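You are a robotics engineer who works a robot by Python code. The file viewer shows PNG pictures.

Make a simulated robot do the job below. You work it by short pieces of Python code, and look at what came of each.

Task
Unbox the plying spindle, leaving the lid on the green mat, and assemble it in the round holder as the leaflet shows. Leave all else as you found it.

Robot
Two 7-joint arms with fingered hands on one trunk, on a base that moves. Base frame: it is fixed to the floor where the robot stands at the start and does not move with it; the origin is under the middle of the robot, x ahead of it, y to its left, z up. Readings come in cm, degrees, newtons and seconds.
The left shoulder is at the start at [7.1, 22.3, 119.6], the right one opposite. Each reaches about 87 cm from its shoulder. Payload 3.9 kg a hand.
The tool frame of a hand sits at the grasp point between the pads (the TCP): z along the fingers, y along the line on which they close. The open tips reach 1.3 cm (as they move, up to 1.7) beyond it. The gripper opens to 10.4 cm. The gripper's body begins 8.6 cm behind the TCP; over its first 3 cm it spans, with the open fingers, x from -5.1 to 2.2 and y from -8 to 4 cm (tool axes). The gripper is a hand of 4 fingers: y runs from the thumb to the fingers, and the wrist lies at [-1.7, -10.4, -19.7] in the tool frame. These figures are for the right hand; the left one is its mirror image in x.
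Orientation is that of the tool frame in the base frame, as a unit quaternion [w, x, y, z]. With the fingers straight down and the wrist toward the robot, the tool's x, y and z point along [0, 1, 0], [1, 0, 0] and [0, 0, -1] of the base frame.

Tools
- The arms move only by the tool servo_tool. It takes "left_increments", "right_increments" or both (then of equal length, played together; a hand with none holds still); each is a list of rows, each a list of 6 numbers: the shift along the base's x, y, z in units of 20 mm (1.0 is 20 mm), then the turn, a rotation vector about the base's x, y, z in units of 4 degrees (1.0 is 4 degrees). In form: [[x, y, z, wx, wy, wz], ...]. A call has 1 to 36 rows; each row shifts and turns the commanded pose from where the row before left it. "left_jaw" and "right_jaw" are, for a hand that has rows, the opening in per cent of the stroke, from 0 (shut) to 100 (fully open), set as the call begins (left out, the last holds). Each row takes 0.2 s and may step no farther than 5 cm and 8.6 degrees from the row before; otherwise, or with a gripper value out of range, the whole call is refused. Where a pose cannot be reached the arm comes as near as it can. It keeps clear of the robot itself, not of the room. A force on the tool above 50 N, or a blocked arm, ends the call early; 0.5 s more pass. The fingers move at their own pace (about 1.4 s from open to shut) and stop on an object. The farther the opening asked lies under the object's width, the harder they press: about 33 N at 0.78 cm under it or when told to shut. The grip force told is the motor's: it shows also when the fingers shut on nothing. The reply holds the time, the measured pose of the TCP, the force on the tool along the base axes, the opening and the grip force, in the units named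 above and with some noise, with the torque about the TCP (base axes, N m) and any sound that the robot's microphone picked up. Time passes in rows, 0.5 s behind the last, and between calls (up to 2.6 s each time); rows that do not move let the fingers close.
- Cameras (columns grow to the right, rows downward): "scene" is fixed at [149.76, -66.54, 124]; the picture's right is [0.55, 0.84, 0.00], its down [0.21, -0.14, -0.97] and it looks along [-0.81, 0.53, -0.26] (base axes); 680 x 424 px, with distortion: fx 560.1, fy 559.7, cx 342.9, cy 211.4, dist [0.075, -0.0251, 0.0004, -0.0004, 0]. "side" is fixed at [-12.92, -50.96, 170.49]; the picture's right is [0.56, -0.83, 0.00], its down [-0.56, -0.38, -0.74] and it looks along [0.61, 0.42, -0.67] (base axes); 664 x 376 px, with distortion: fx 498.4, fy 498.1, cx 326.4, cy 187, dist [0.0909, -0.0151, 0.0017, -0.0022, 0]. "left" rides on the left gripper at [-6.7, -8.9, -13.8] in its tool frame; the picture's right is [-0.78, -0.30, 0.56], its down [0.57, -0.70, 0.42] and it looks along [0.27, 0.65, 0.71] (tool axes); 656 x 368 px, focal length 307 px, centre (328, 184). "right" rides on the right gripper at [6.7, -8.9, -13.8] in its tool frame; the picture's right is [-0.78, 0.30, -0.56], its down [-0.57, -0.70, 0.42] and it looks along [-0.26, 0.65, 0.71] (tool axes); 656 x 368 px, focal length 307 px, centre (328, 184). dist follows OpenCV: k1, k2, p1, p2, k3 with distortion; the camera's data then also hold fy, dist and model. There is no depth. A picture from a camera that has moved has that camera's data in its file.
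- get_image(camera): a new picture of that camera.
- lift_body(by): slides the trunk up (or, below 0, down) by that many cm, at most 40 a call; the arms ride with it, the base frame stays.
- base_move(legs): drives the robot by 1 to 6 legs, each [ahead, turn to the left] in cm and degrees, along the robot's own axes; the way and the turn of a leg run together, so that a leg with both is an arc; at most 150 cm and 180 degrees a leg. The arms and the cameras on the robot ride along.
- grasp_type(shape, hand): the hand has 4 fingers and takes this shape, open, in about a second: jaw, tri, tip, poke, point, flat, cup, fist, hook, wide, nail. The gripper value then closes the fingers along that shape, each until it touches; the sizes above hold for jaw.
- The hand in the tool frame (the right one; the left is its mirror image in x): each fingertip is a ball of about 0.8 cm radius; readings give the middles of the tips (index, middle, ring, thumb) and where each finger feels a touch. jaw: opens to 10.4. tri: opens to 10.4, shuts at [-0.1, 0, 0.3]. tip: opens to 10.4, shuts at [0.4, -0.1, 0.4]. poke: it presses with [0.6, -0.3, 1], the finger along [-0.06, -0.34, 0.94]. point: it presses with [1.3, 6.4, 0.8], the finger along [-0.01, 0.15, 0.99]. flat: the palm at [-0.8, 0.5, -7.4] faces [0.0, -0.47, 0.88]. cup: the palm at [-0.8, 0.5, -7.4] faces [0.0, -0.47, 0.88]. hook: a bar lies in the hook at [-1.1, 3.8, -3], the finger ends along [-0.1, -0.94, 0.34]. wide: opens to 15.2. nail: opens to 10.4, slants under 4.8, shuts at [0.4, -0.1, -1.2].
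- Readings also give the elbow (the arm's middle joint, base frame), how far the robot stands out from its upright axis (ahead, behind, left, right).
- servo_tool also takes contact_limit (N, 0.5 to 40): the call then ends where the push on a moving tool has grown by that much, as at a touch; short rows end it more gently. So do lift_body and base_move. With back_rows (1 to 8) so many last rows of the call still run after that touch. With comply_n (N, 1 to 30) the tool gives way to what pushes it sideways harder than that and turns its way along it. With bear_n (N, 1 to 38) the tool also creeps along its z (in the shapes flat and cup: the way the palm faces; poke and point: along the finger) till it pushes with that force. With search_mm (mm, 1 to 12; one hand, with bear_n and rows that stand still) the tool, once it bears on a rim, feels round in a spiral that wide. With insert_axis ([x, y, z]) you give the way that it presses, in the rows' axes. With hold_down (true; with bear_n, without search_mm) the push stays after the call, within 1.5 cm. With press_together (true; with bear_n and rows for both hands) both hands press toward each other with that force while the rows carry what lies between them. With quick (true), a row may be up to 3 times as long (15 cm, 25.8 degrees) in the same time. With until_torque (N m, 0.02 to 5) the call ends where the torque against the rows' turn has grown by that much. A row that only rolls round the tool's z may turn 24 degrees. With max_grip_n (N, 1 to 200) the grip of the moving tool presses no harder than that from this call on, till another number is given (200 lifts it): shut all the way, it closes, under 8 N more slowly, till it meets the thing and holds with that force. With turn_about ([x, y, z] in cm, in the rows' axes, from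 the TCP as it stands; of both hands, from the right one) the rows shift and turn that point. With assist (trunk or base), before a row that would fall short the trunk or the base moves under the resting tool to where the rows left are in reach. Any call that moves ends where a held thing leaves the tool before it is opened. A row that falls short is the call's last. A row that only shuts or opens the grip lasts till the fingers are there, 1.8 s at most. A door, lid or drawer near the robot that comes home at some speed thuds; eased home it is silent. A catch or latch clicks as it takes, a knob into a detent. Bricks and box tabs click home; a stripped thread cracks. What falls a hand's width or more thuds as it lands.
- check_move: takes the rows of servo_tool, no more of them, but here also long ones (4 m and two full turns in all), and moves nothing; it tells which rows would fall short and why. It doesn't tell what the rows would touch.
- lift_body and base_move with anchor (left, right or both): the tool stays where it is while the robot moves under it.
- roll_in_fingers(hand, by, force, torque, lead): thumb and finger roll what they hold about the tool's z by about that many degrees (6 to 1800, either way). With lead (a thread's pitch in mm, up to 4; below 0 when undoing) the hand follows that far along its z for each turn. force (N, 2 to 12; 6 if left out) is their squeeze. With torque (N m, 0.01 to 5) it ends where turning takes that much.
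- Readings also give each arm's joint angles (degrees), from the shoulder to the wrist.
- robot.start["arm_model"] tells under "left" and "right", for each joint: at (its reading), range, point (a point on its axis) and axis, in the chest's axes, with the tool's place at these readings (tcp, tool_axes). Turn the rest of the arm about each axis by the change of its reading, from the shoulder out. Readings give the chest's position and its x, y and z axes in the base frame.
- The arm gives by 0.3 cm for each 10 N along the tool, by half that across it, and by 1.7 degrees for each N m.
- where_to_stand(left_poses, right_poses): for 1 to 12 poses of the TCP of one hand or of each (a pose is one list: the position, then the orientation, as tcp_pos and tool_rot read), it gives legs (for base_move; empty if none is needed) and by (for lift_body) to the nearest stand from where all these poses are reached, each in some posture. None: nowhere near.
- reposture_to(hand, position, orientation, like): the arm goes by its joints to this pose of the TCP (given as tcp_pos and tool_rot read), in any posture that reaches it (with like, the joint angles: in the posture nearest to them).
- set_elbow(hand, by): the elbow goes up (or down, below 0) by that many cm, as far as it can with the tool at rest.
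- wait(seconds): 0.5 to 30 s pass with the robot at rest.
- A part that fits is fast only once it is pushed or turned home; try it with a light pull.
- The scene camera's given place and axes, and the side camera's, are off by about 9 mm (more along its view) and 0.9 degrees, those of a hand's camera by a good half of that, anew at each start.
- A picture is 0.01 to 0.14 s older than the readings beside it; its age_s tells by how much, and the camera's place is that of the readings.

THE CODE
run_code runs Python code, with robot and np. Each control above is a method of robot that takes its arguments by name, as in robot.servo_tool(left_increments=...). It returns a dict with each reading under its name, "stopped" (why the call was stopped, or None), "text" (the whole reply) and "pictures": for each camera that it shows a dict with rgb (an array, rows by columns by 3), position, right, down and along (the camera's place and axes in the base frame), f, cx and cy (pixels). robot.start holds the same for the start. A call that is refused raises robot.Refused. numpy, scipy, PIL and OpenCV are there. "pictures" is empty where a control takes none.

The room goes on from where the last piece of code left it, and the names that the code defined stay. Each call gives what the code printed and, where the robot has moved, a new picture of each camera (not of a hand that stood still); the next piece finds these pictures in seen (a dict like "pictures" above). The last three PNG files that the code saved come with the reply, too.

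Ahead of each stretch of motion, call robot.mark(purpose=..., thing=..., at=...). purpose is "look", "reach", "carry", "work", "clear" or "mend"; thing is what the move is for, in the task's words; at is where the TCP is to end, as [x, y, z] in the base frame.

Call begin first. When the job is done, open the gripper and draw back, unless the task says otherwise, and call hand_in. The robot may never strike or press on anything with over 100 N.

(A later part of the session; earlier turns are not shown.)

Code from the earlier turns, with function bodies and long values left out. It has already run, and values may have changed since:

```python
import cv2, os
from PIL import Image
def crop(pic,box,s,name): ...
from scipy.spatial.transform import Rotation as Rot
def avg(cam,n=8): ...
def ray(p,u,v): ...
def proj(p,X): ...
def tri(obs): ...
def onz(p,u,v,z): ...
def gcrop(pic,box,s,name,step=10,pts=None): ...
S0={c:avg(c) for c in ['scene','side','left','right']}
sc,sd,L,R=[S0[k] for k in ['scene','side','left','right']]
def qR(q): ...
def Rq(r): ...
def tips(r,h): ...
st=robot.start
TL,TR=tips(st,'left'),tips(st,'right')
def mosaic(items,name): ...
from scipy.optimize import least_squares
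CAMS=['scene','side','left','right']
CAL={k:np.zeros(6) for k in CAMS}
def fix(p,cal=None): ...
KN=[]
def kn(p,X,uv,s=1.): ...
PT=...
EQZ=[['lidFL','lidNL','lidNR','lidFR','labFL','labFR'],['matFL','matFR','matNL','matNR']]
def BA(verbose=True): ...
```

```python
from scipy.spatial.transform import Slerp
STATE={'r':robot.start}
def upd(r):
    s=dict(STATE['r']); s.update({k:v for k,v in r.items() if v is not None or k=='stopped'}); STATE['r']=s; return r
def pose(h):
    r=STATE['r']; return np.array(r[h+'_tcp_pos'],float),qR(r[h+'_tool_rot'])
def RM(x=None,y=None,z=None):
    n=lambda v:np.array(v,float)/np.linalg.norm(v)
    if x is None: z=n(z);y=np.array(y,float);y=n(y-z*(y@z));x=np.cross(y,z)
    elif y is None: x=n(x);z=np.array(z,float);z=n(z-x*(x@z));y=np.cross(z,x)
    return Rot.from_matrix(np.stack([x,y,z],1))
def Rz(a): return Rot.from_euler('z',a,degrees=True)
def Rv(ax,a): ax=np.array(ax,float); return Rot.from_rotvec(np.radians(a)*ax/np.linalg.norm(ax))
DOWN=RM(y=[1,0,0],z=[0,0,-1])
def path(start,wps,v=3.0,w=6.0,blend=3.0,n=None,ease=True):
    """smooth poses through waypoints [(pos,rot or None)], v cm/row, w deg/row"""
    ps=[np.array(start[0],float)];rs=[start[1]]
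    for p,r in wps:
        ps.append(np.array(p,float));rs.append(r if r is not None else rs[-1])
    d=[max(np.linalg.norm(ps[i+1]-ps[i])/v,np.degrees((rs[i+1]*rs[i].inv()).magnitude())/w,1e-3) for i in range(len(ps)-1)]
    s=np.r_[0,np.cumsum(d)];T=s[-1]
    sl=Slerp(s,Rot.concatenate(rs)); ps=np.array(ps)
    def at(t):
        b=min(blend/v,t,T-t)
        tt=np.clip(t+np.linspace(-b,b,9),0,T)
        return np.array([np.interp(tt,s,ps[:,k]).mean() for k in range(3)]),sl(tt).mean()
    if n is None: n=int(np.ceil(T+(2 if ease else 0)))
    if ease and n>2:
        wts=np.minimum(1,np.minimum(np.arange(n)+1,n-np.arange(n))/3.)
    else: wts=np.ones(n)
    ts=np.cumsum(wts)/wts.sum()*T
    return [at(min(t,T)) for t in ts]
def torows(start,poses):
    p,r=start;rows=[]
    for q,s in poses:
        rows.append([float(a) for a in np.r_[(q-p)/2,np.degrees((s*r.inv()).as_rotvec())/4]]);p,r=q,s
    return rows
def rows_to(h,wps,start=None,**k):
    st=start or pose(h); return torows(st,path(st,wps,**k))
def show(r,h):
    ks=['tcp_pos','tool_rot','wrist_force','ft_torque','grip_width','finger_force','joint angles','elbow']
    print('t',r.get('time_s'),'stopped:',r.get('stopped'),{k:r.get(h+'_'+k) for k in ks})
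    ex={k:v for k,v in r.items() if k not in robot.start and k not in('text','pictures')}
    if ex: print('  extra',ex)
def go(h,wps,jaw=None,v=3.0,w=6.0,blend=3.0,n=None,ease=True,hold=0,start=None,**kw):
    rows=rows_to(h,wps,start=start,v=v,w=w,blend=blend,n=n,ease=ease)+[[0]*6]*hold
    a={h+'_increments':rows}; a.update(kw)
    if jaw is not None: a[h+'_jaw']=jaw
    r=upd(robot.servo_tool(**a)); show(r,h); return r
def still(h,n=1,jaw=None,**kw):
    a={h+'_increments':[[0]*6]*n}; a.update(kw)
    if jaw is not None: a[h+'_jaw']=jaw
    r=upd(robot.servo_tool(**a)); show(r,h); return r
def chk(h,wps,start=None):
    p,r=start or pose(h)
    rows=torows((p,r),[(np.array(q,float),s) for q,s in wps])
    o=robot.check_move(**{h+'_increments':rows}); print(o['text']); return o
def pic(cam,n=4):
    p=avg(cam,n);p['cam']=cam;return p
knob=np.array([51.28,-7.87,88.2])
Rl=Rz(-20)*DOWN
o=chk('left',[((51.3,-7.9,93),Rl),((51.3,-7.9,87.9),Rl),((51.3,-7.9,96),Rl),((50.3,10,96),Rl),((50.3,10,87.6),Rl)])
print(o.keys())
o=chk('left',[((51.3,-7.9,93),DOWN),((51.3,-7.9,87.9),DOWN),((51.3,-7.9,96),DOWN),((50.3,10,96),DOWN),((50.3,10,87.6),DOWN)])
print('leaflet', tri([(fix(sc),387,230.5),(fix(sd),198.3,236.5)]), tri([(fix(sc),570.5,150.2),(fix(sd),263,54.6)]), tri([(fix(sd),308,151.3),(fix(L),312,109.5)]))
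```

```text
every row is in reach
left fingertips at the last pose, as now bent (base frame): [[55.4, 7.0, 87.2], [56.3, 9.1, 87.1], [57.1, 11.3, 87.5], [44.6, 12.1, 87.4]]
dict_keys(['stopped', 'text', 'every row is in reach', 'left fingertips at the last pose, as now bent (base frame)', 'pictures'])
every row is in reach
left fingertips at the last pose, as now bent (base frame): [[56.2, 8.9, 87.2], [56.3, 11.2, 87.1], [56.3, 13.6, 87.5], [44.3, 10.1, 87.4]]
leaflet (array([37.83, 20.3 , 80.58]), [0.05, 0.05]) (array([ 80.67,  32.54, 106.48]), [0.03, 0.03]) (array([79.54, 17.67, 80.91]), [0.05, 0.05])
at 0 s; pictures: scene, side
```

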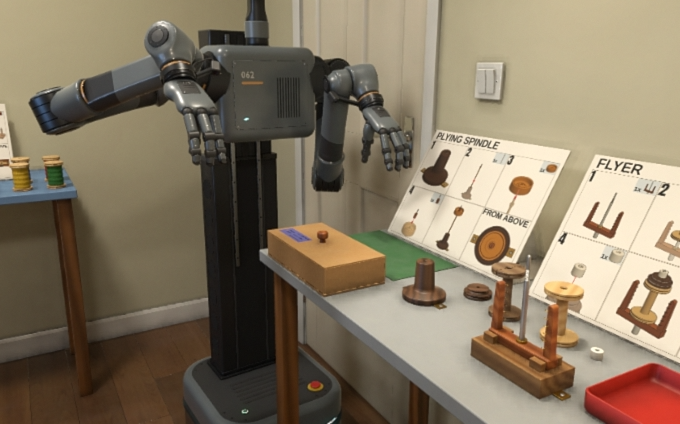

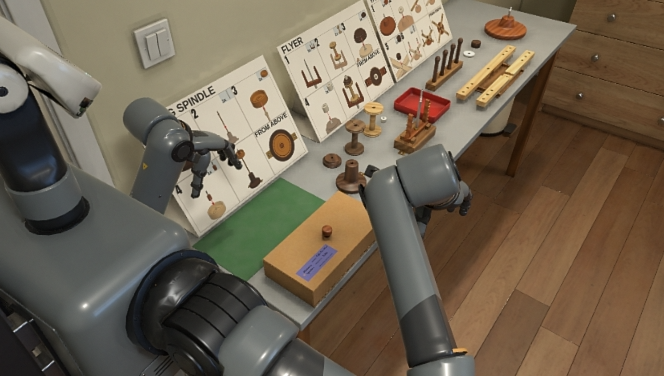

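```python
robot.mark(purpose='reach',thing='lid',at=[51.3,-7.95,87.9])
r=go('left',[((50.5,-6.5,95),DOWN),((51.3,-7.95,91.5),DOWN)],jaw=48)
print(r['text'])
L1=pic('left')
gcrop(L1,(250,130,500,368),4,'a.png',10,proj(fix(L1),[knob,knob-[0,0,2.2]]))
```

```text
t 2.8 stopped: None {'tcp_pos': [51.37, -7.97, 91.42], 'tool_rot': [-0.001, 0.707, 0.707, 0.0], 'wrist_force': [-0.4, 0.1, 0.0], 'ft_torque': [0.02, 0.04, -0.02], 'grip_width': 4.95, 'finger_force': 0.0, 'joint angles': [40.6, 12.8, -58.3, 105.1, 6.9, -98.4, 70.6], 'elbow': [28.04, 23.63, 98.71]}
  extra {"left joints allow a turn about the tool's z of": [240.0, -30.0]}
time_s: 2.8
left_tcp_pos: [51.37, -7.97, 91.42]
left_tool_rot: [-0.001, 0.707, 0.707, 0.0]
left_wrist_force: [-0.4, 0.1, 0.0]
left_ft_torque: [0.02, 0.04, -0.02]
left_grip_width: 4.95
left_finger_force: 0.0
left_shape: jaw
left_fingertips: [[-0.97, 3.26, 0.35], [1.1, 3.31, 0.39], [3.21, 3.26, -0.01], [0.05, -3.45, 0.28]]
left_joint angles: [40.6, 12.8, -58.3, 105.1, 6.9, -98.4, 70.6]
left_elbow: [28.04, 23.63, 98.71]
right_tcp_pos: [48.18, -31.93, 106.67]
right_tool_rot: [0.0, 0.707, 0.707, 0.0]
right_wrist_force: [-1.0, 0.2, -0.3]
right_ft_torque: [0.0, -0.03, 0.01]
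right_grip_width: 10.36
right_finger_force: 0.1
right_shape: jaw
right_fingertips: [[1.2, 5.95, 0.26], [-1.06, 6.02, 0.47], [-3.48, 5.89, -0.03], [-0.07, -5.95, 0.09]]
right_joint angles: [0.6, 74.2, 11.4, 138.0, 62.0, -82.9, 43.3]
right_elbow: [9.98, -50.32, 112.11]
left joints allow a turn about the tool's z of: [240.0, -30.0]
trunk travel left (down, up): [-64.9, 29.1]
robot x, y, heading: [0.1, 0.19, -0.2]
stands out: [58.1, 23.5, 30.3, 58.0]
chest position: [-0.07, -0.06, 119.72]
chest axes: [[1.0, 0.0, -0.0001], [0.0, 1.0, 0.0002], [0.0001, -0.0002, 1.0]]
at 3 s; pictures: scene, left, side, a.png
```

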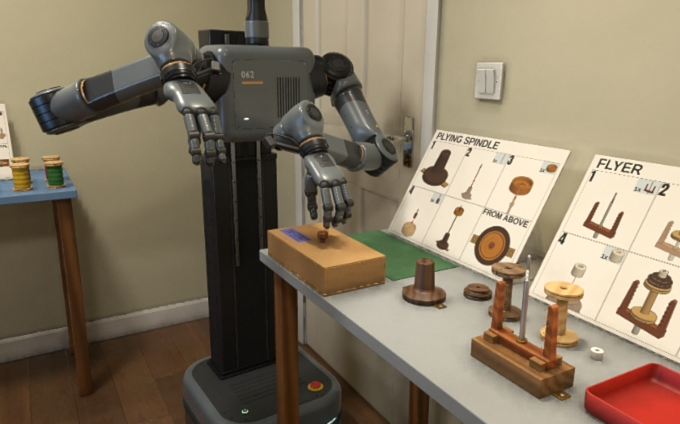

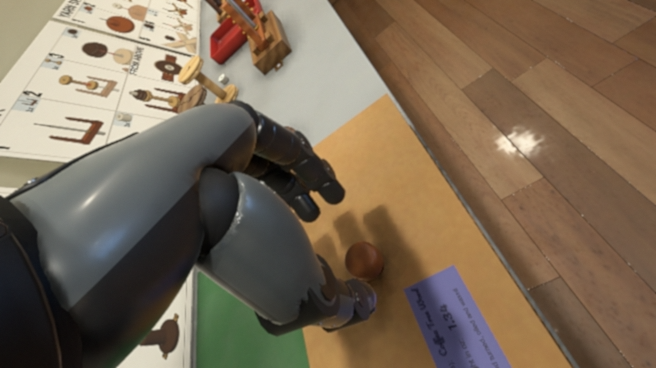

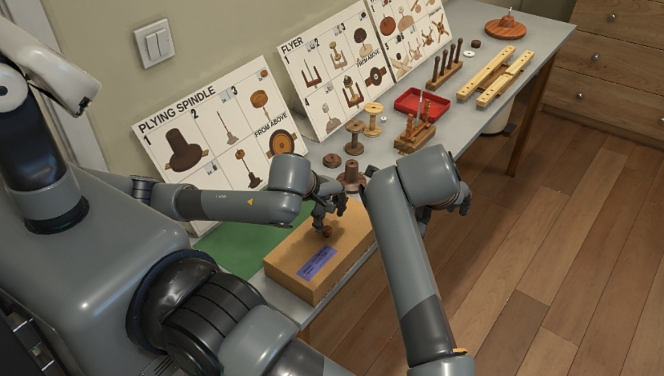

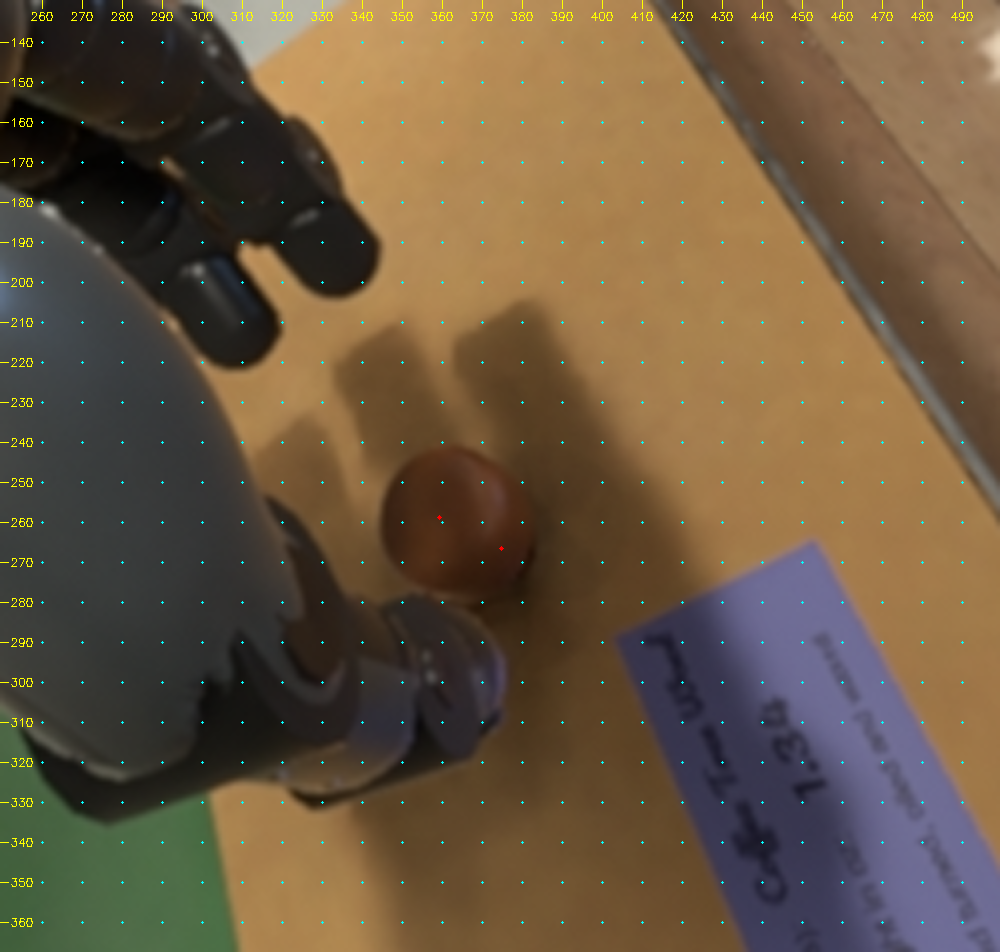

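```python
PT['labFL'].append((L1,403.5,288.3));PT['labFR'].append((L1,453,264.5))
KN.append((L1,tips(r,'left')[0],np.array([333.5,192.5]),1.5));KN.append((L1,tips(r,'left')[1],np.array([308,210.5]),1.5))
r=go('left',[((51.3,-7.95,87.75),DOWN)],v=1.6)
r=still('left',1,jaw=0,max_grip_n=18)
print(r['text'])
```

```text
t 4.2 stopped: None {'tcp_pos': [51.25, -7.83, 87.68], 'tool_rot': [0.0, 0.708, 0.706, 0.0], 'wrist_force': [-0.7, 0.4, -0.1], 'ft_torque': [0.03, 0.02, 0.02], 'grip_width': 4.95, 'finger_force': 0.1, 'joint angles': [37.8, 13.5, -60.8, 102.6, 4.5, -93.7, 71.9], 'elbow': [27.02, 24.34, 97.93]}
  extra {"left joints allow a turn about the tool's z of": [240.0, -40.0]}
t 6.3 stopped: None {'tcp_pos': [51.25, -7.84, 87.69], 'tool_rot': [0.0, 0.708, 0.706, 0.0], 'wrist_force': [-1.0, -0.1, -0.4], 'ft_torque': [0.01, -0.03, 0.02], 'grip_width': 1.5, 'finger_force': 13.6, 'joint angles': [37.8, 13.5, -60.8, 102.6, 4.4, -93.7, 71.9], 'elbow': [27.02, 24.34, 97.93]}
  extra {'left_mean force': [0.11, -0.2, 0.05], 'left_touch': [[-0.5, 0.91, 0.29], [0.85, 0.91, 0.28], None, [0.14, -1.26, 0.33]], 'right_mean force': [-0.02, -0.04, 0.12], "left joints allow a turn about the tool's z of": [240.0, -40.0]}
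time_s: 6.3
left_tcp_pos: [51.25, -7.84, 87.69]
left_tool_rot: [0.0, 0.708, 0.706, 0.0]
left_wrist_force: [-1.0, -0.1, -0.4]
left_mean force: [0.11, -0.2, 0.05]
left_ft_torque: [0.01, -0.03, 0.02]
left_grip_width: 1.5
left_finger_force: 13.6
left_shape: jaw
left_fingertips: [[-0.79, 1.31, 0.37], [1.18, 1.37, 0.46], [3.02, 0.68, 0.01], [0.06, -1.84, 0.32]]
left_touch: [[-0.5, 0.91, 0.29], [0.85, 0.91, 0.28], -, [0.14, -1.26, 0.33]]
left_joint angles: [37.8, 13.5, -60.8, 102.6, 4.4, -93.7, 71.9]
left_elbow: [27.02, 24.34, 97.93]
right_tcp_pos: [48.18, -31.93, 106.68]
right_tool_rot: [0.0, 0.707, 0.707, 0.0]
right_wrist_force: [-0.3, 1.0, -0.2]
right_mean force: [-0.02, -0.04, 0.12]
right_ft_torque: [-0.02, -0.01, 0.02]
right_grip_width: 10.36
right_finger_force: 0.1
right_shape: jaw
right_fingertips: [[1.2, 5.95, 0.26], [-1.06, 6.02, 0.47], [-3.48, 5.89, -0.03], [-0.07, -5.95, 0.09]]
right_joint angles: [0.6, 74.2, 11.5, 138.0, 62.0, -83.0, 43.3]
right_elbow: [9.98, -50.32, 112.11]
left joints allow a turn about the tool's z of: [240.0, -40.0]
trunk travel left (down, up): [-64.9, 29.1]
robot x, y, heading: [0.1, 0.19, -0.2]
stands out: [56.7, 23.5, 30.5, 58.0]
chest position: [-0.07, -0.06, 119.72]
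chest axes: [[1.0, 0.0, -0.0001], [0.0, 1.0, 0.0002], [0.0001, -0.0002, 1.0]]
at 6 s; pictures: scene, left, side
```

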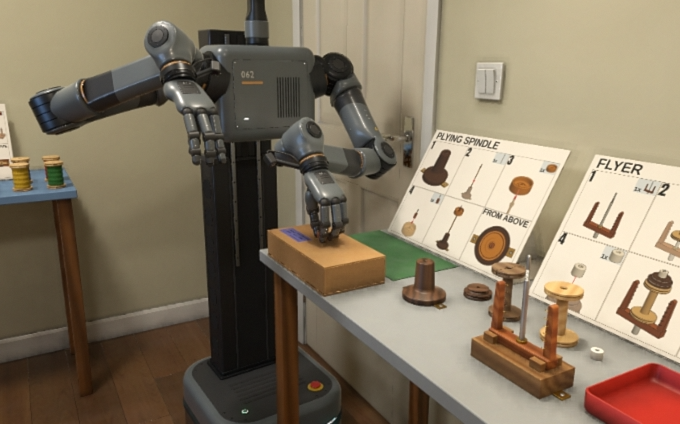

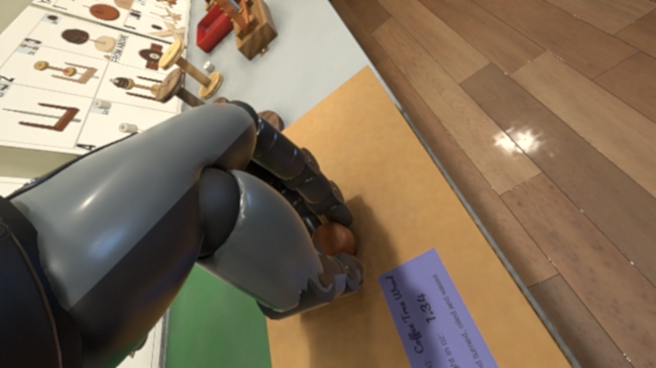

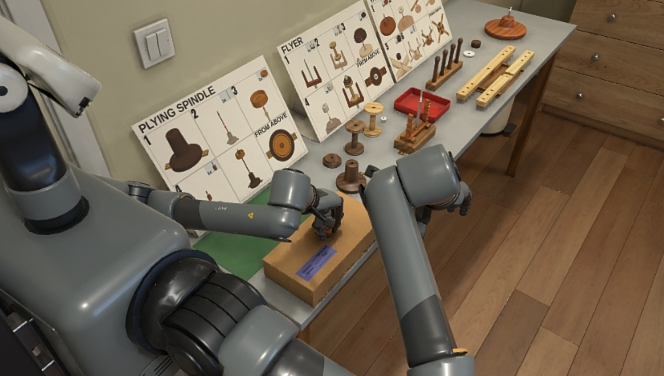

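```python
robot.mark(purpose='carry',thing='lid',at=[50.3,10.1,87.6])
p,_=pose('left')
r=go('left',[(p+[0,0,8.5],DOWN)],v=0.9,hold=0)
print(r.get('left_touch'))
sc1=pic('scene');gcrop(sc1,(255,170,470,320),5,'a.png')
```

```text
t 9.2 stopped: None {'tcp_pos': [51.16, -7.97, 96.19], 'tool_rot': [0.0, 0.704, 0.71, 0.0], 'wrist_force': [-1.5, 0.4, -0.5], 'ft_torque': [0.02, -0.02, -0.02], 'grip_width': 1.26, 'finger_force': 18.2, 'joint angles': [46.5, 13.8, -56.3, 108.9, 12.7, -104.6, 72.1], 'elbow': [30.3, 23.6, 101.2]}
  extra {'left_touch': [[-0.48, 0.86, 0.53], [0.83, 0.99, 0.58], None, [0.14, -1.23, 0.31]], "left joints allow a turn about the tool's z of": [250.0, -20.0]}
[[-0.48, 0.86, 0.53], [0.83, 0.99, 0.58], None, [0.14, -1.23, 0.31]]
at 9 s; pictures: scene, left, side, a.png
```

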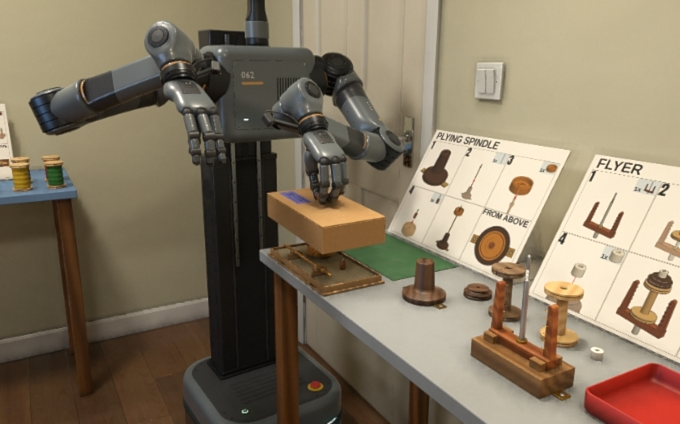

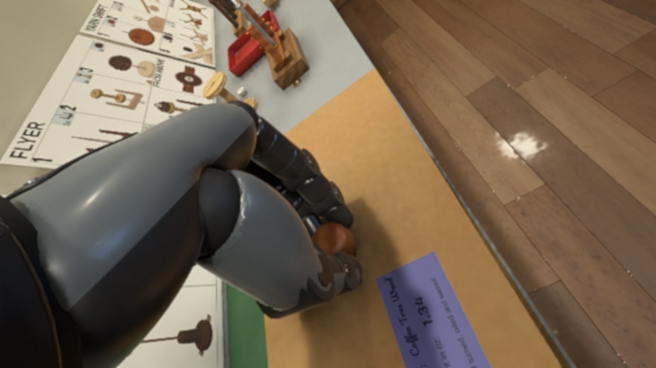

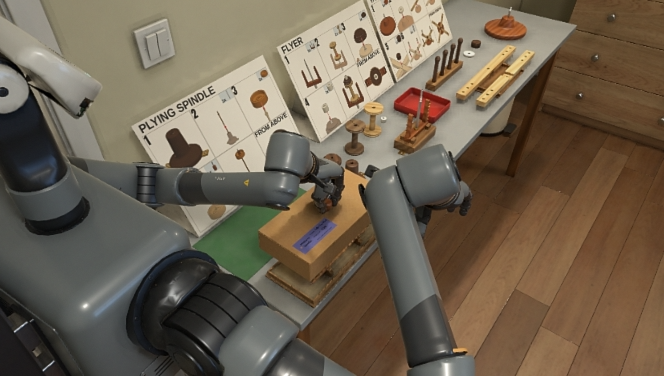

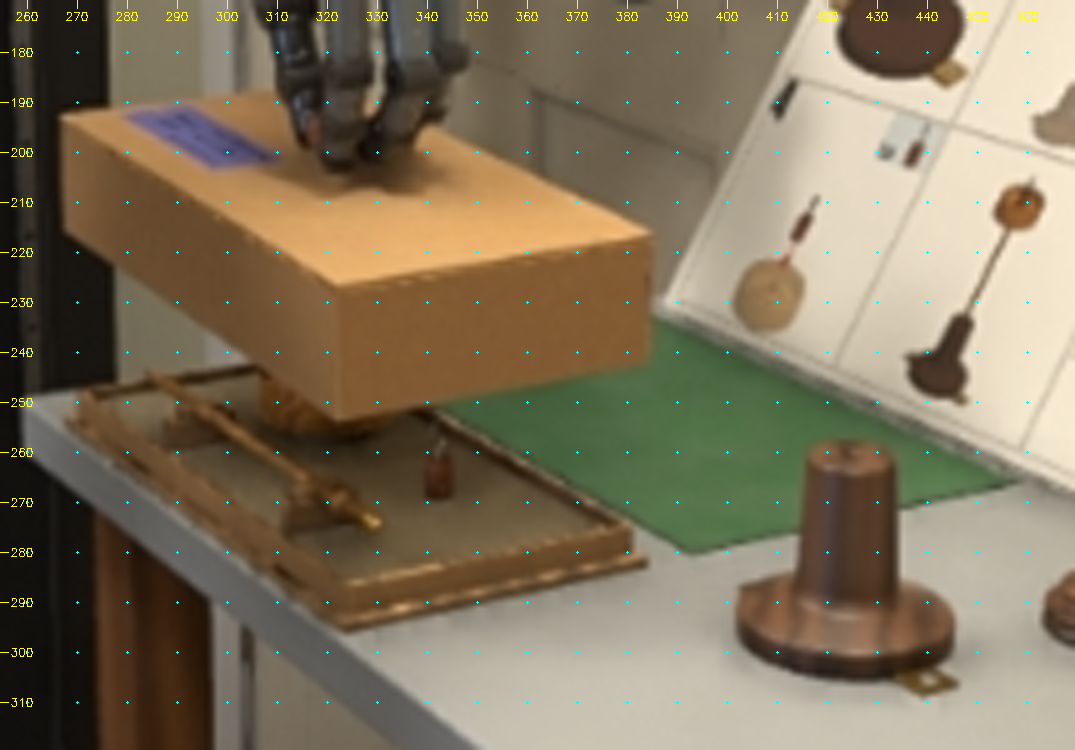

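```python
print('switch',tri([(fix(sc),488,81),(fix(sd),156,44)]))
print('lid corners',tri([(fix(sc1),266.7,192.8),(fix(sd),310,263)]))
AM=robot.start['arm_model']
def fk(h,q,r=None):
    r=r or STATE['r'];m=AM[h]
    T=np.eye(4);pts=[]
    for i in range(7):
        a=np.array(m['axis'][i]);p=np.array(m['point'][i])
        pts.append(T[:3,:3]@p+T[:3,3])
        Rm=Rot.from_rotvec(np.radians(q[i]-m['at'][i])*a/np.linalg.norm(a)).as_matrix()
        Ti=np.eye(4);Ti[:3,:3]=Rm;Ti[:3,3]=p-Rm@p
        T=T@Ti
    c=np.array(r['chest position']);A=np.array(r['chest axes']).T
    tcp=T[:3,:3]@np.array(m['tcp'])+T[:3,3]
    Rt=T[:3,:3]@np.array(m['tool_axes']).T
    return c+A@tcp,Rot.from_matrix(A@Rt),[c+A@p for p in pts]
t,Rt,pts=fk('left',r['left_joint angles']);print(t,Rq(Rt),np.array(pts))
```

```text
switch (array([ 52.46,  38.21, 119.12]), [0.03, 0.03])
lid corners (array([ 36.78, -13.7 ,  94.72]), [0.07, 0.07])
[51.181 -7.917 96.308] [np.float64(0.00014551913474988832), np.float64(0.7042303872186965), np.float64(0.7099714836103368), np.float64(0.0001816648659180502)] [[  7.04   15.33  119.57 ]
 [  8.531  22.092 120.179]
 [ 14.816  23.363 114.327]
 [ 30.499  23.581 101.192]
 [ 33.888  13.071 103.61 ]
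 [ 40.709  -6.32  115.954]
 [ 44.021  -6.295 111.565]]
at 9 s; pictures: none, as the robot has not moved
```

```python
def jac(h,q,r=None):
    t,Rt,_=fk(h,q,r);J=np.zeros((6,7))
    for i in range(7):
        d=np.array(q,float);d[i]+=.01
        t2,R2,_=fk(h,d,r);J[:3,i]=(t2-t)/.01;J[3:,i]=np.degrees((R2*Rt.inv()).as_rotvec())/.01*.3
    return t,Rt,J
def sim(h,poses,q=None,r=None,verbose=True):
    q=np.array(STATE['r'][h+'_joint angles'] if q is None else q,float)
    lo,hi=np.array(AM[h]['range']).T;out=[]
    for P_,R_ in poses:
        for it in range(6):
            t,Rt,J=jac(h,q,r)
            e=np.r_[P_-t,np.degrees((R_*Rt.inv()).as_rotvec())*.3]
            if np.linalg.norm(e)<.02:break
            m=np.minimum(q-lo,hi-q);W=np.diag(np.clip(m/25,.02,1))
            q=np.clip(q+W@J.T@np.linalg.solve(J@W@J.T+1e-4*np.eye(6),e),lo,hi)
        t,Rt,pts=fk(h,q,r);out.append((q.copy(),pts,np.linalg.norm(e)))
        if verbose: print(np.round(P_,1),'q',q.round(0),'elbow',pts[3].round(1),'wrist',pts[5].round(1),'err',round(np.linalg.norm(e),2))
    return out
_=sim('left',path(pose('left'),[((50.3,10.0,95.5),DOWN),((50.3,10.0,87.6),DOWN)]))
o,d=ray(fix(sc),409,138)
for y in(33,36,40):print(o+d*(y-o[1])/d[1])
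gcrop(sc1,(370,100,440,190),8,'a.png')
```

```text
[51.1 -7.  96.2] q [  45.   15.  -56.  110.   13. -105.   72.] elbow [ 30.2  24.4 101. ] wrist [ 40.6  -5.4 115.8] err 0.01
[51.  -5.1 96.1] q [  44.   18.  -55.  113.   13. -104.   71.] elbow [ 29.7  26.  100.6] wrist [ 40.6  -3.5 115.7] err 0.0
[50.9 -2.2 96. ] q [  41.   22.  -53.  118.   13. -104.   69.] elbow [ 28.6  28.3 100.1] wrist [ 40.4  -0.6 115.6] err 0.0
[50.7  0.6 95.9] q [  38.   26.  -51.  122.   14. -103.   67.] elbow [27.4 30.7 99.8] wrist [ 40.3   2.3 115.5] err 0.0
[50.6  3.5 95.7] q [  34.   30.  -48.  125.   15. -102.   65.] elbow [26.1 32.9 99.6] wrist [ 40.2   5.2 115.4] err 0.0
[50.5  6.4 95.6] q [  31.   34.  -45.  128.   16. -100.   63.] elbow [24.5 35.1 99.6] wrist [ 40.    8.1 115.3] err 0.0
[50.4  8.8 95. ] q [ 28.  37. -43. 130.  16. -98.  61.] elbow [22.8 36.8 99.5] wrist [ 39.9  10.4 114.7] err 0.0
[50.3  9.9 93.3] q [ 24.  39. -43. 130.  15. -95.  60.] elbow [21.3 37.8 99.2] wrist [ 39.9  11.6 112.9] err 0.0
[50.3 10.  90.5] q [ 22.  39. -45. 128.  12. -90.  61.] elbow [20.1 38.1 98.7] wrist [ 39.9  11.7 110.1] err 0.0
[50.3 10.  88.6] q [ 21.  39. -46. 126.  11. -87.  61.] elbow [19.5 38.2 98.4] wrist [ 39.9  11.7 108.2] err 0.0
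[50.3 10.  87.6] q [ 20.  39. -47. 125.  10. -86.  62.] elbow [19.1 38.2 98.2] wrist [ 39.8  11.7 107.2] err 0.02
[ 30.183  33.    103.286]
[ 26.603  36.    102.683]
[ 21.83   40.    101.877]
at 9 s; pictures: a.png
```

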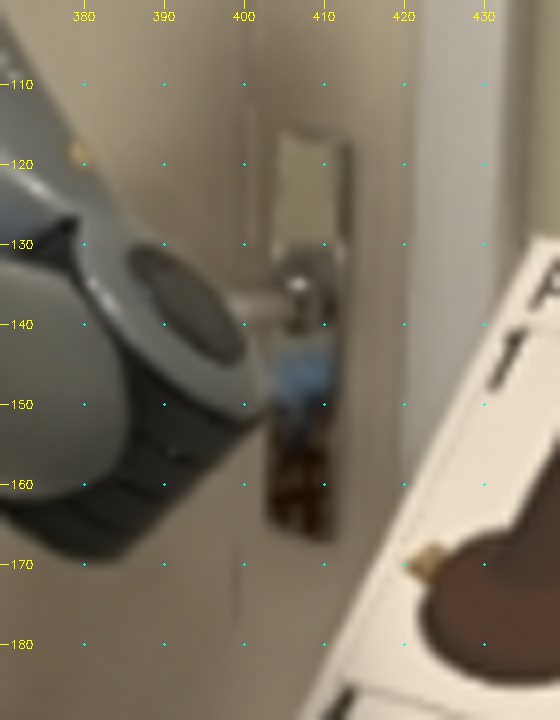

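```python
st0=(np.array(st['left_tcp_pos']),qR(st['left_tool_rot']))
_=sim('left',path(st0,[((50.5,-6.5,95),DOWN),((51.3,-7.95,91.5),DOWN)]),q=st['left_joint angles'],r=st)
def family(h,P_,R_,q=None,r=None,n=12,step=6,pr=True):
    base=sim(h,[(np.array(P_,float),R_)]*3,q=q,r=r,verbose=False)[-1][0]
    lo,hi=np.array(AM[h]['range']).T;res=[]
    for sgn in(-1,1):
        qq=base.copy();prev=None;lst=[]
        for k in range(n):
            t,Rt,J=jac(h,qq,r);nv=np.linalg.svd(J)[2][-1]
            if prev is None: nv=nv*sgn*np.sign(nv[2])
            elif nv@prev<0: nv=-nv
            prev=nv
            qn=qq+nv*step
            if (qn<lo).any() or (qn>hi).any():break
            qq,pts,e=sim(h,[(np.array(P_,float),R_)],q=qn,r=r,verbose=False)[-1]
            lst.append((qq,pts[3],e))
        res=lst[::-1]+[(base,fk(h,base,r)[2][3],0)] if sgn<0 else res+lst
    if pr:
        for qq,el,e in res: print(qq.round(0),el.round(1),round(e,2))
    return res
print('now');_=family('left',*pose('left'),step=10,n=7)
print('mat');_=family('left',(50.3,10,87.6),DOWN,q=[20,39,-47,125,10,-86,62],step=10,n=9)
```

```text
[41.7 13.6 99.7] q [   4.   -3.  -28.  143.  -20. -113.   16.] elbow [11.8 19.1 91.1] wrist [ 31.2  15.3 119.4] err 0.0
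[42.4 12.  99.4] q [   6.   -1.  -30.  141.  -18. -113.   20.] elbow [12.6 20.1 91.1] wrist [ 32.   13.7 119. ] err 0.0
[43.5  9.5 98.8] q [   8.    0.  -33.  137.  -18. -112.   25.] elbow [13.7 20.5 91.3] wrist [ 33.   11.2 118.4] err 0.0
[44.5  7.1 98.2] q [  11.    0.  -36.  133.  -18. -111.   29.] elbow [14.8 20.3 91.6] wrist [ 34.1   8.8 117.9] err 0.0
[45.6  4.7 97.6] q [  13.   -1.  -38.  129.  -18. -109.   32.] elbow [15.8 19.7 91.9] wrist [ 35.2   6.4 117.3] err 0.0
[46.7  2.2 97.1] q [  15.   -2.  -39.  124.  -18. -108.   35.] elbow [16.9 19.  92.3] wrist [ 36.2   3.9 116.7] err 0.0
[47.7 -0.2 96.5] q [  18.   -3.  -41.  119.  -18. -106.   38.] elbow [17.9 18.1 92.8] wrist [ 37.3   1.5 116.1] err 0.0
[48.8 -2.7 95.9] q [  20.   -5.  -42.  114.  -18. -105.   41.] elbow [18.9 17.1 93.4] wrist [ 38.4  -1.  115.6] err 0.0
[49.8 -5.  95.2] q [  23.   -6.  -43.  109.  -17. -103.   43.] elbow [19.8 16.2 94. ] wrist [ 39.4  -3.3 114.8] err 0.0
[50.7 -6.8 93.8] q [  24.   -7.  -44.  104.  -17. -100.   46.] elbow [20.2 15.7 94.3] wrist [ 40.2  -5.1 113.4] err 0.0
[51.1 -7.6 92.3] q [ 24.  -7. -44. 101. -17. -98.  47.] elbow [20.2 15.6 94.3] wrist [ 40.7  -5.9 112. ] err 0.0
[51.3 -8.  91.5] q [ 24.  -7. -45. 100. -17. -97.  48.] elbow [20.1 15.7 94.2] wrist [ 40.8  -6.3 111.1] err 0.01
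now
[ 81.  34. -84. 115.  45. -86. 103.] [ 37.3  28.4 119. ] 0.0
[ 75.  33. -80. 115.  41. -90.  99.] [ 36.9  28.5 116.1] 0.0
[ 70.  31. -75. 114.  37. -93.  95.] [ 36.3  28.3 113.2] 0.0
[ 65.  28. -71. 113.  33. -96.  91.] [ 35.5  27.8 110.4] 0.0
[ 60.  25. -67. 112.  28. -99.  87.] [ 34.4  27.1 107.8] 0.0
[  55.   21.  -63.  111.   23. -101.   82.] [ 33.3  26.1 105.4] 0.0
[  51.   18.  -60.  110.   18. -103.   77.] [ 31.9  24.9 103.1] 0.0
[  46.   14.  -56.  109.   13. -105.   72.] [ 30.5  23.6 101.2] 0
[  43.   10.  -53.  108.    7. -105.   67.] [28.9 22.  99.4] 0.0
[  39.    5.  -51.  106.    1. -106.   62.] [27.3 20.3 98. ] 0.0
[  35.    1.  -48.  105.   -4. -105.   57.] [25.6 18.5 96.9] 0.0
[  32.   -4.  -45.  104.  -10. -105.   52.] [23.8 16.6 96.1] 0.0
[  29.   -9.  -43.  102.  -16. -103.   47.] [22.1 14.6 95.5] 0.0
[  26.  -14.  -40.  101.  -21. -102.   42.] [20.3 12.5 95.3] 0.0
[  23.  -19.  -38.  100.  -27. -100.   38.] [18.6 10.5 95.4] 0.0
mat
[ 69.  65. -97. 130.  26. -67. 101.] [ 29.   42.9 118.9] 0.0
[ 63.  65. -90. 130.  25. -69.  97.] [ 28.2  43.3 116.8] 0.0
[ 57.  63. -84. 129.  25. -72.  93.] [ 27.4  43.5 114.6] 0.0
[ 51.  62. -78. 129.  23. -74.  90.] [ 26.5  43.6 112.4] 0.0
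[ 45.  60. -72. 128.  22. -76.  86.] [ 25.5  43.4 110.1] 0.0
[ 39.  57. -66. 128.  20. -78.  81.] [ 24.4  43.  107.7] 0.0
[ 34.  53. -60. 127.  18. -80.  77.] [ 23.2  42.3 105.3] 0.0
[ 29.  49. -55. 127.  16. -83.  72.] [ 21.9  41.3 102.8] 0.0
[ 24.  45. -51. 126.  13. -84.  67.] [ 20.6  39.9 100.5] 0.0
[ 20.  40. -47. 125.  10. -86.  62.] [19.2 38.3 98.3] 0
[ 17.  34. -43. 124.   6. -87.  56.] [17.8 36.2 96.3] 0.0
[ 13.  28. -40. 123.   3. -88.  51.] [16.4 34.  94.5] 0.0
[ 10.  23. -37. 122.  -1. -89.  45.] [15.  31.4 93.1] 0.0
[  8.  16. -34. 121.  -5. -89.  39.] [13.7 28.7 92. ] 0.0
[  6.  10. -31. 121.  -9. -89.  34.] [12.5 25.8 91.2] 0.0
[  3.   4. -29. 120. -13. -88.  28.] [11.4 22.8 90.8] 0.0
[  2.  -2. -27. 119. -17. -87.  22.] [10.5 19.7 90.8] 0.0
[ -0.  -9. -24. 118. -21. -86.  17.] [ 9.6 16.6 91.2] 0.0
[ -2. -15. -22. 117. -25. -84.  11.] [ 9.  13.5 91.9] 0.0
at 9 s; pictures: none, as the robot has not moved
```

```python
q1=[40.6,12.8,-58.3,105.1,6.9,-98.4,70.6];q2=[37.8,13.5,-60.8,102.6,4.5,-93.7,71.9]
print(sim('left',path((np.array([51.37,-7.97,91.42]),DOWN),[((51.25,-7.83,87.68),DOWN)],v=1),q=q1,verbose=False)[-1][0],q2)
print(sim('left',path((np.array([51.25,-7.83,87.68]),DOWN),[((51.16,-7.97,96.19),DOWN)],v=1),q=q2,verbose=False)[-1][0],r['left_joint angles'])
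_=sim('left',path(pose('left'),[((50.3,10.0,95.5),DOWN),((50.3,10.0,87.6),DOWN)]),q=[32,-4,-45,104,-10,-105,52])
o=robot.where_to_stand(right_poses=[[75.1,0.3,112]+Rq(DOWN),[45,-5,84]+Rq(DOWN)]);print(o['text'])
```

```text
[ 38.018  13.785 -60.968 102.867   4.749 -93.744  72.168] [37.8, 13.5, -60.8, 102.6, 4.5, -93.7, 71.9]
[  43.929   11.28   -54.471  108.145    9.32  -104.79    68.633] [46.5, 13.8, -56.3, 108.9, 12.7, -104.6, 72.1]
[51.1 -7.  96.2] q [  31.   -3.  -45.  105.  -10. -105.   51.] elbow [23.6 17.1 95.8] wrist [ 40.6  -5.4 115.8] err 0.01
[51.  -5.1 96.1] q [  29.   -1.  -44.  108.  -10. -105.   49.] elbow [23.  18.3 95.2] wrist [ 40.6  -3.5 115.7] err 0.0
[50.9 -2.2 96. ] q [  27.    2.  -42.  113.   -9. -105.   47.] elbow [22.2 20.  94.5] wrist [ 40.4  -0.6 115.6] err 0.0
[50.7  0.6 95.9] q [  24.    5.  -40.  117.   -8. -105.   45.] elbow [21.3 21.7 94. ] wrist [ 40.3   2.3 115.5] err 0.0
[50.6  3.5 95.7] q [  22.    8.  -37.  120.   -7. -104.   42.] elbow [20.3 23.4 93.5] wrist [ 40.2   5.2 115.4] err 0.0
[50.5  6.4 95.6] q [  19.   10.  -34.  123.   -5. -104.   40.] elbow [19.3 25.  93.2] wrist [ 40.    8.1 115.3] err 0.0
[50.4  8.8 95. ] q [  16.   12.  -32.  125.   -3. -102.   38.] elbow [18.1 26.3 92.8] wrist [ 39.9  10.4 114.7] err 0.0
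[50.3  9.9 93.3] q [ 13.  14. -31. 125.  -3. -99.  37.] elbow [16.6 27.3 92.5] wrist [ 39.9  11.6 112.9] err 0.0
[50.3 10.  90.5] q [ 10.  15. -33. 124.  -4. -94.  38.] elbow [15.  27.9 92.1] wrist [ 39.9  11.7 110.1] err 0.0
[50.3 10.  88.6] q [  8.  16. -33. 122.  -5. -91.  38.] elbow [14.  28.2 91.9] wrist [ 39.9  11.7 108.2] err 0.0
[50.3 10.  87.6] q [  8.  16. -34. 121.  -6. -89.  39.] elbow [13.6 28.4 91.9] wrist [ 39.8  11.7 107.2] err 0.02
legs: [[0.0, 45.0], [10.61, 0.0], [0.0, -45.0]]
by: 10.0
at 9 s; pictures: scene, side
```

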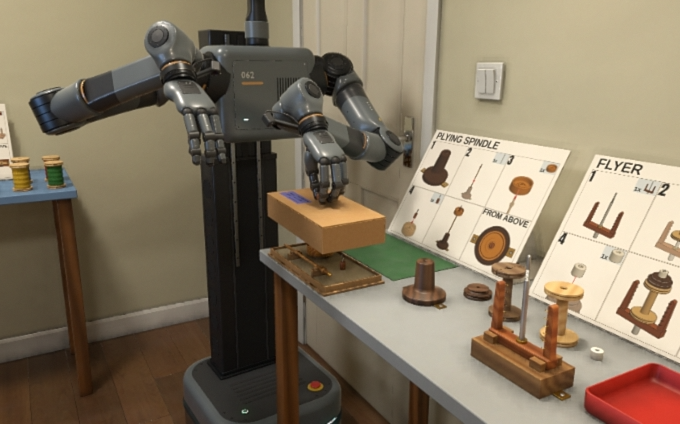

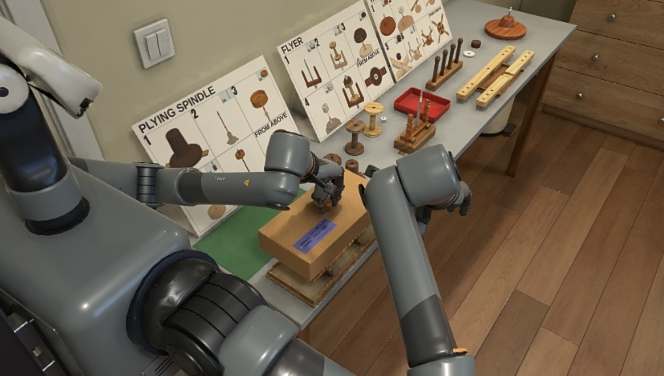

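```python
r=upd(robot.set_elbow(hand='left',by=-5.4));show(r,'left')
_=sim('left',path(pose('left'),[((50.3,10.0,94.5),DOWN),((50.3,10.0,87.6),DOWN)])[::3])
if r['left_elbow'][1]<19:
    r=go('left',[((50.6,6.0,95.0),DOWN),((50.4,9.6,92.0),DOWN)],v=2.6)
```

```text
t 10.2 stopped: None {'tcp_pos': [51.16, -8.0, 96.17], 'tool_rot': [-0.001, 0.704, 0.71, -0.002], 'wrist_force': [-0.2, 0.6, -1.1], 'ft_torque': [0.03, 0.0, 0.02], 'grip_width': 1.31, 'finger_force': 18.0, 'joint angles': [31.8, -4.3, -44.9, 103.4, -10.2, -104.5, 51.4], 'elbow': [23.49, 16.37, 96.12]}
  extra {'left_touch': [[-0.63, 0.91, 0.47], [0.76, 0.88, 0.42], None, [0.02, -1.23, 0.44]]}
[51.1 -7.1 96.1] q [  31.   -3.  -45.  105.  -10. -105.   51.] elbow [23.4 16.9 95.8] wrist [ 40.7  -5.5 115.8] err 0.01
[50.8  0.3 95.4] q [  23.    4.  -40.  116.   -9. -104.   44.] elbow [20.9 21.4 93.9] wrist [ 40.3   1.9 115.1] err 0.01
[50.4  8.3 94.4] q [  16.   12.  -33.  125.   -4. -101.   38.] elbow [17.7 26.1 92.8] wrist [ 39.9  10.  114. ] err 0.02
[50.3 10.  88.5] q [  8.  16. -33. 122.  -5. -90.  38.] elbow [13.9 28.2 92. ] wrist [ 39.8  11.7 108.2] err 0.0
t 12.6 stopped: None {'tcp_pos': [50.36, 9.78, 91.98], 'tool_rot': [0.001, 0.708, 0.706, 0.001], 'wrist_force': [0.1, -0.2, -0.8], 'ft_torque': [-0.01, 0.0, -0.02], 'grip_width': 1.31, 'finger_force': 18.0, 'joint angles': [16.1, 24.6, -36.4, 126.2, 3.7, -95.7, 47.1], 'elbow': [17.92, 32.23, 94.44]}
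  extra {'left_touch': [[-0.45, 0.96, 0.53], [0.73, 0.91, 0.47], None, [0.08, -1.25, 0.35]], "left joints allow a turn about the tool's z of": [250.0, -40.0]}
at 13 s; pictures: scene, left, side
```

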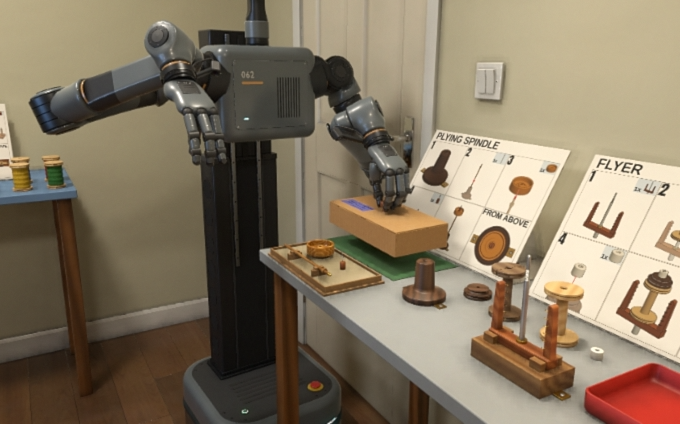

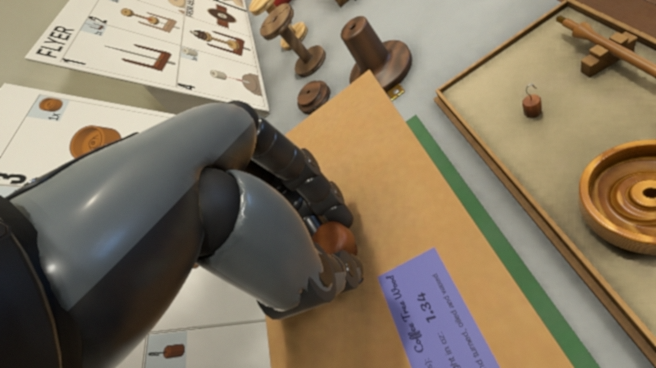

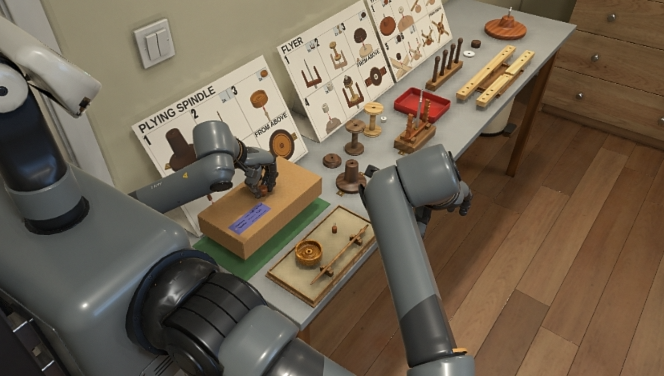

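```python
L2=pic('left',6)
r=go('left',[((50.3,9.9,88.4),DOWN)],v=1.8)
r=go('left',[((50.3,9.9,87.0),DOWN)],n=5,ease=False,contact_limit=3)
print(r['text'][:400])
```

```text
t 13.8 stopped: None {'tcp_pos': [50.36, 9.77, 88.54], 'tool_rot': [0.001, 0.708, 0.706, 0.001], 'wrist_force': [0.1, 0.5, 0.1], 'ft_torque': [-0.02, 0.01, 0.0], 'grip_width': 1.3, 'finger_force': 18.0, 'joint angles': [12.9, 25.4, -38.2, 123.3, 1.4, -89.8, 47.9], 'elbow': [16.06, 32.72, 93.74]}
  extra {'left_touch': [[-0.44, 0.9, 0.46], [0.8, 1.1, 0.37], None, [0.07, -1.22, 0.33]], "left joints allow a turn about the tool's z of": [250.0, -50.0]}
t 15.4 stopped: stopped in row 5 (left hand): the force on the tool changed by as much as was asked; the commanded pose now lies on the row's line, as far along as the tool got {'tcp_pos': [50.34, 9.98, 87.42], 'tool_rot': [0.002, 0.707, 0.707, 0.001], 'wrist_force': [0.7, 0.9, 1.3], 'ft_torque': [-0.04, -0.02, 0.01], 'grip_width': 1.34, 'finger_force': 18.0, 'joint angles': [11.8, 25.7, -38.5, 122.5, 0.7, -88.0, 48.1], 'elbow': [15.69, 32.99, 93.75]}
  extra {'left_touch': [[-0.44, 0.92, 0.46], [0.86, 0.93, 0.53], None, [0.06, -1.16, 0.27]], "left joints allow a turn about the tool's z of": [250.0, -60.0], 'stopped in row 5 (left hand)': "the force on the tool changed by as much as was asked; the commanded pose now lies on the row's line, as far along as the tool got"}
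time_s: 15.4
left_tcp_pos: [50.34, 9.98, 87.42]
left_tool_rot: [0.002, 0.707, 0.707, 0.001]
left_wrist_force: [0.7, 0.9, 1.3]
left_ft_torque: [-0.04, -0.02, 0.01]
left_grip_width: 1.34
left_finger_force: 18.0
left_shape: jaw
left_fingertips: [[-0.79, 1.31, 0.37], [1.08, 1.42, 0.29], [3.02, 0.68, 0.01], [0.03, -1.82, 0.32]]
left_touch: [[-0.44, 0.92, 0.46], [0.86, 0.93, 0.53], -, [0.06, -1.16, 0.27
at 15 s; pictures: scene, left, side
```

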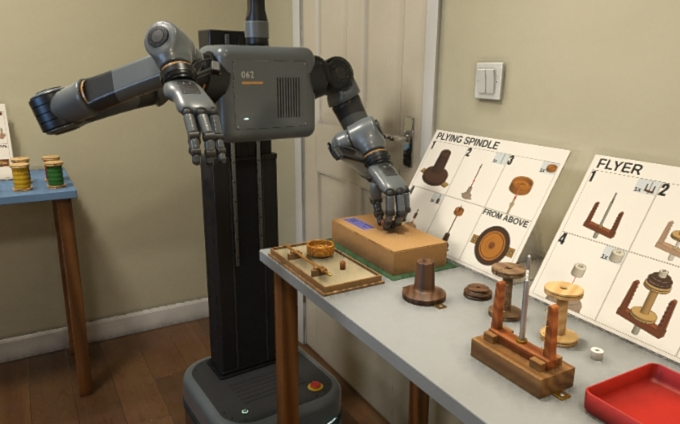

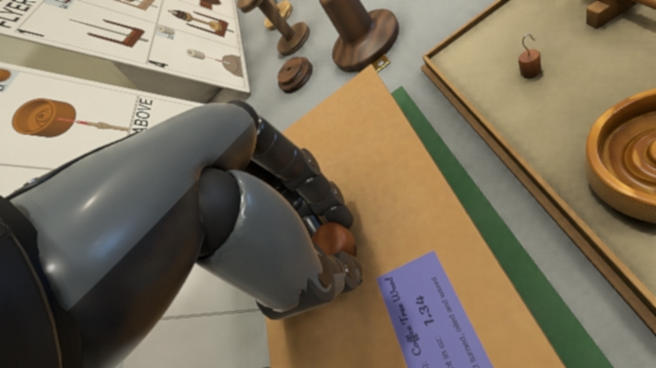

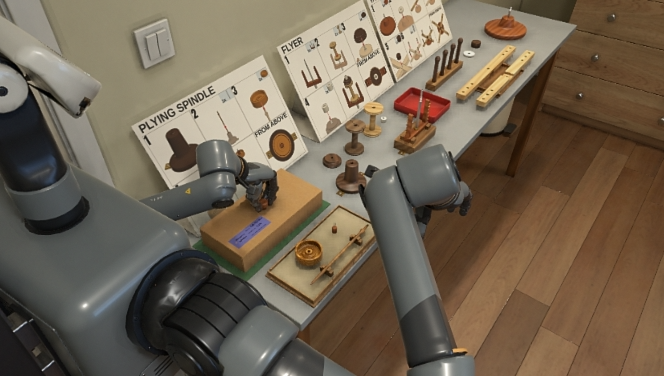

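```python
L3=pic('left',8);sc2=pic('scene',10);sd2=pic('side',10)
gcrop(sd2,(260,200,385,312),9,'a.png')
gcrop(sc2,(262,228,392,300),9,'b.png')
mosaic([(L2,(490,0,656,270),3.6,10),(L3,(490,0,656,270),3.6,10)],'c.png')
```

```text
at 15 s; pictures: a.png, b.png, c.png
```

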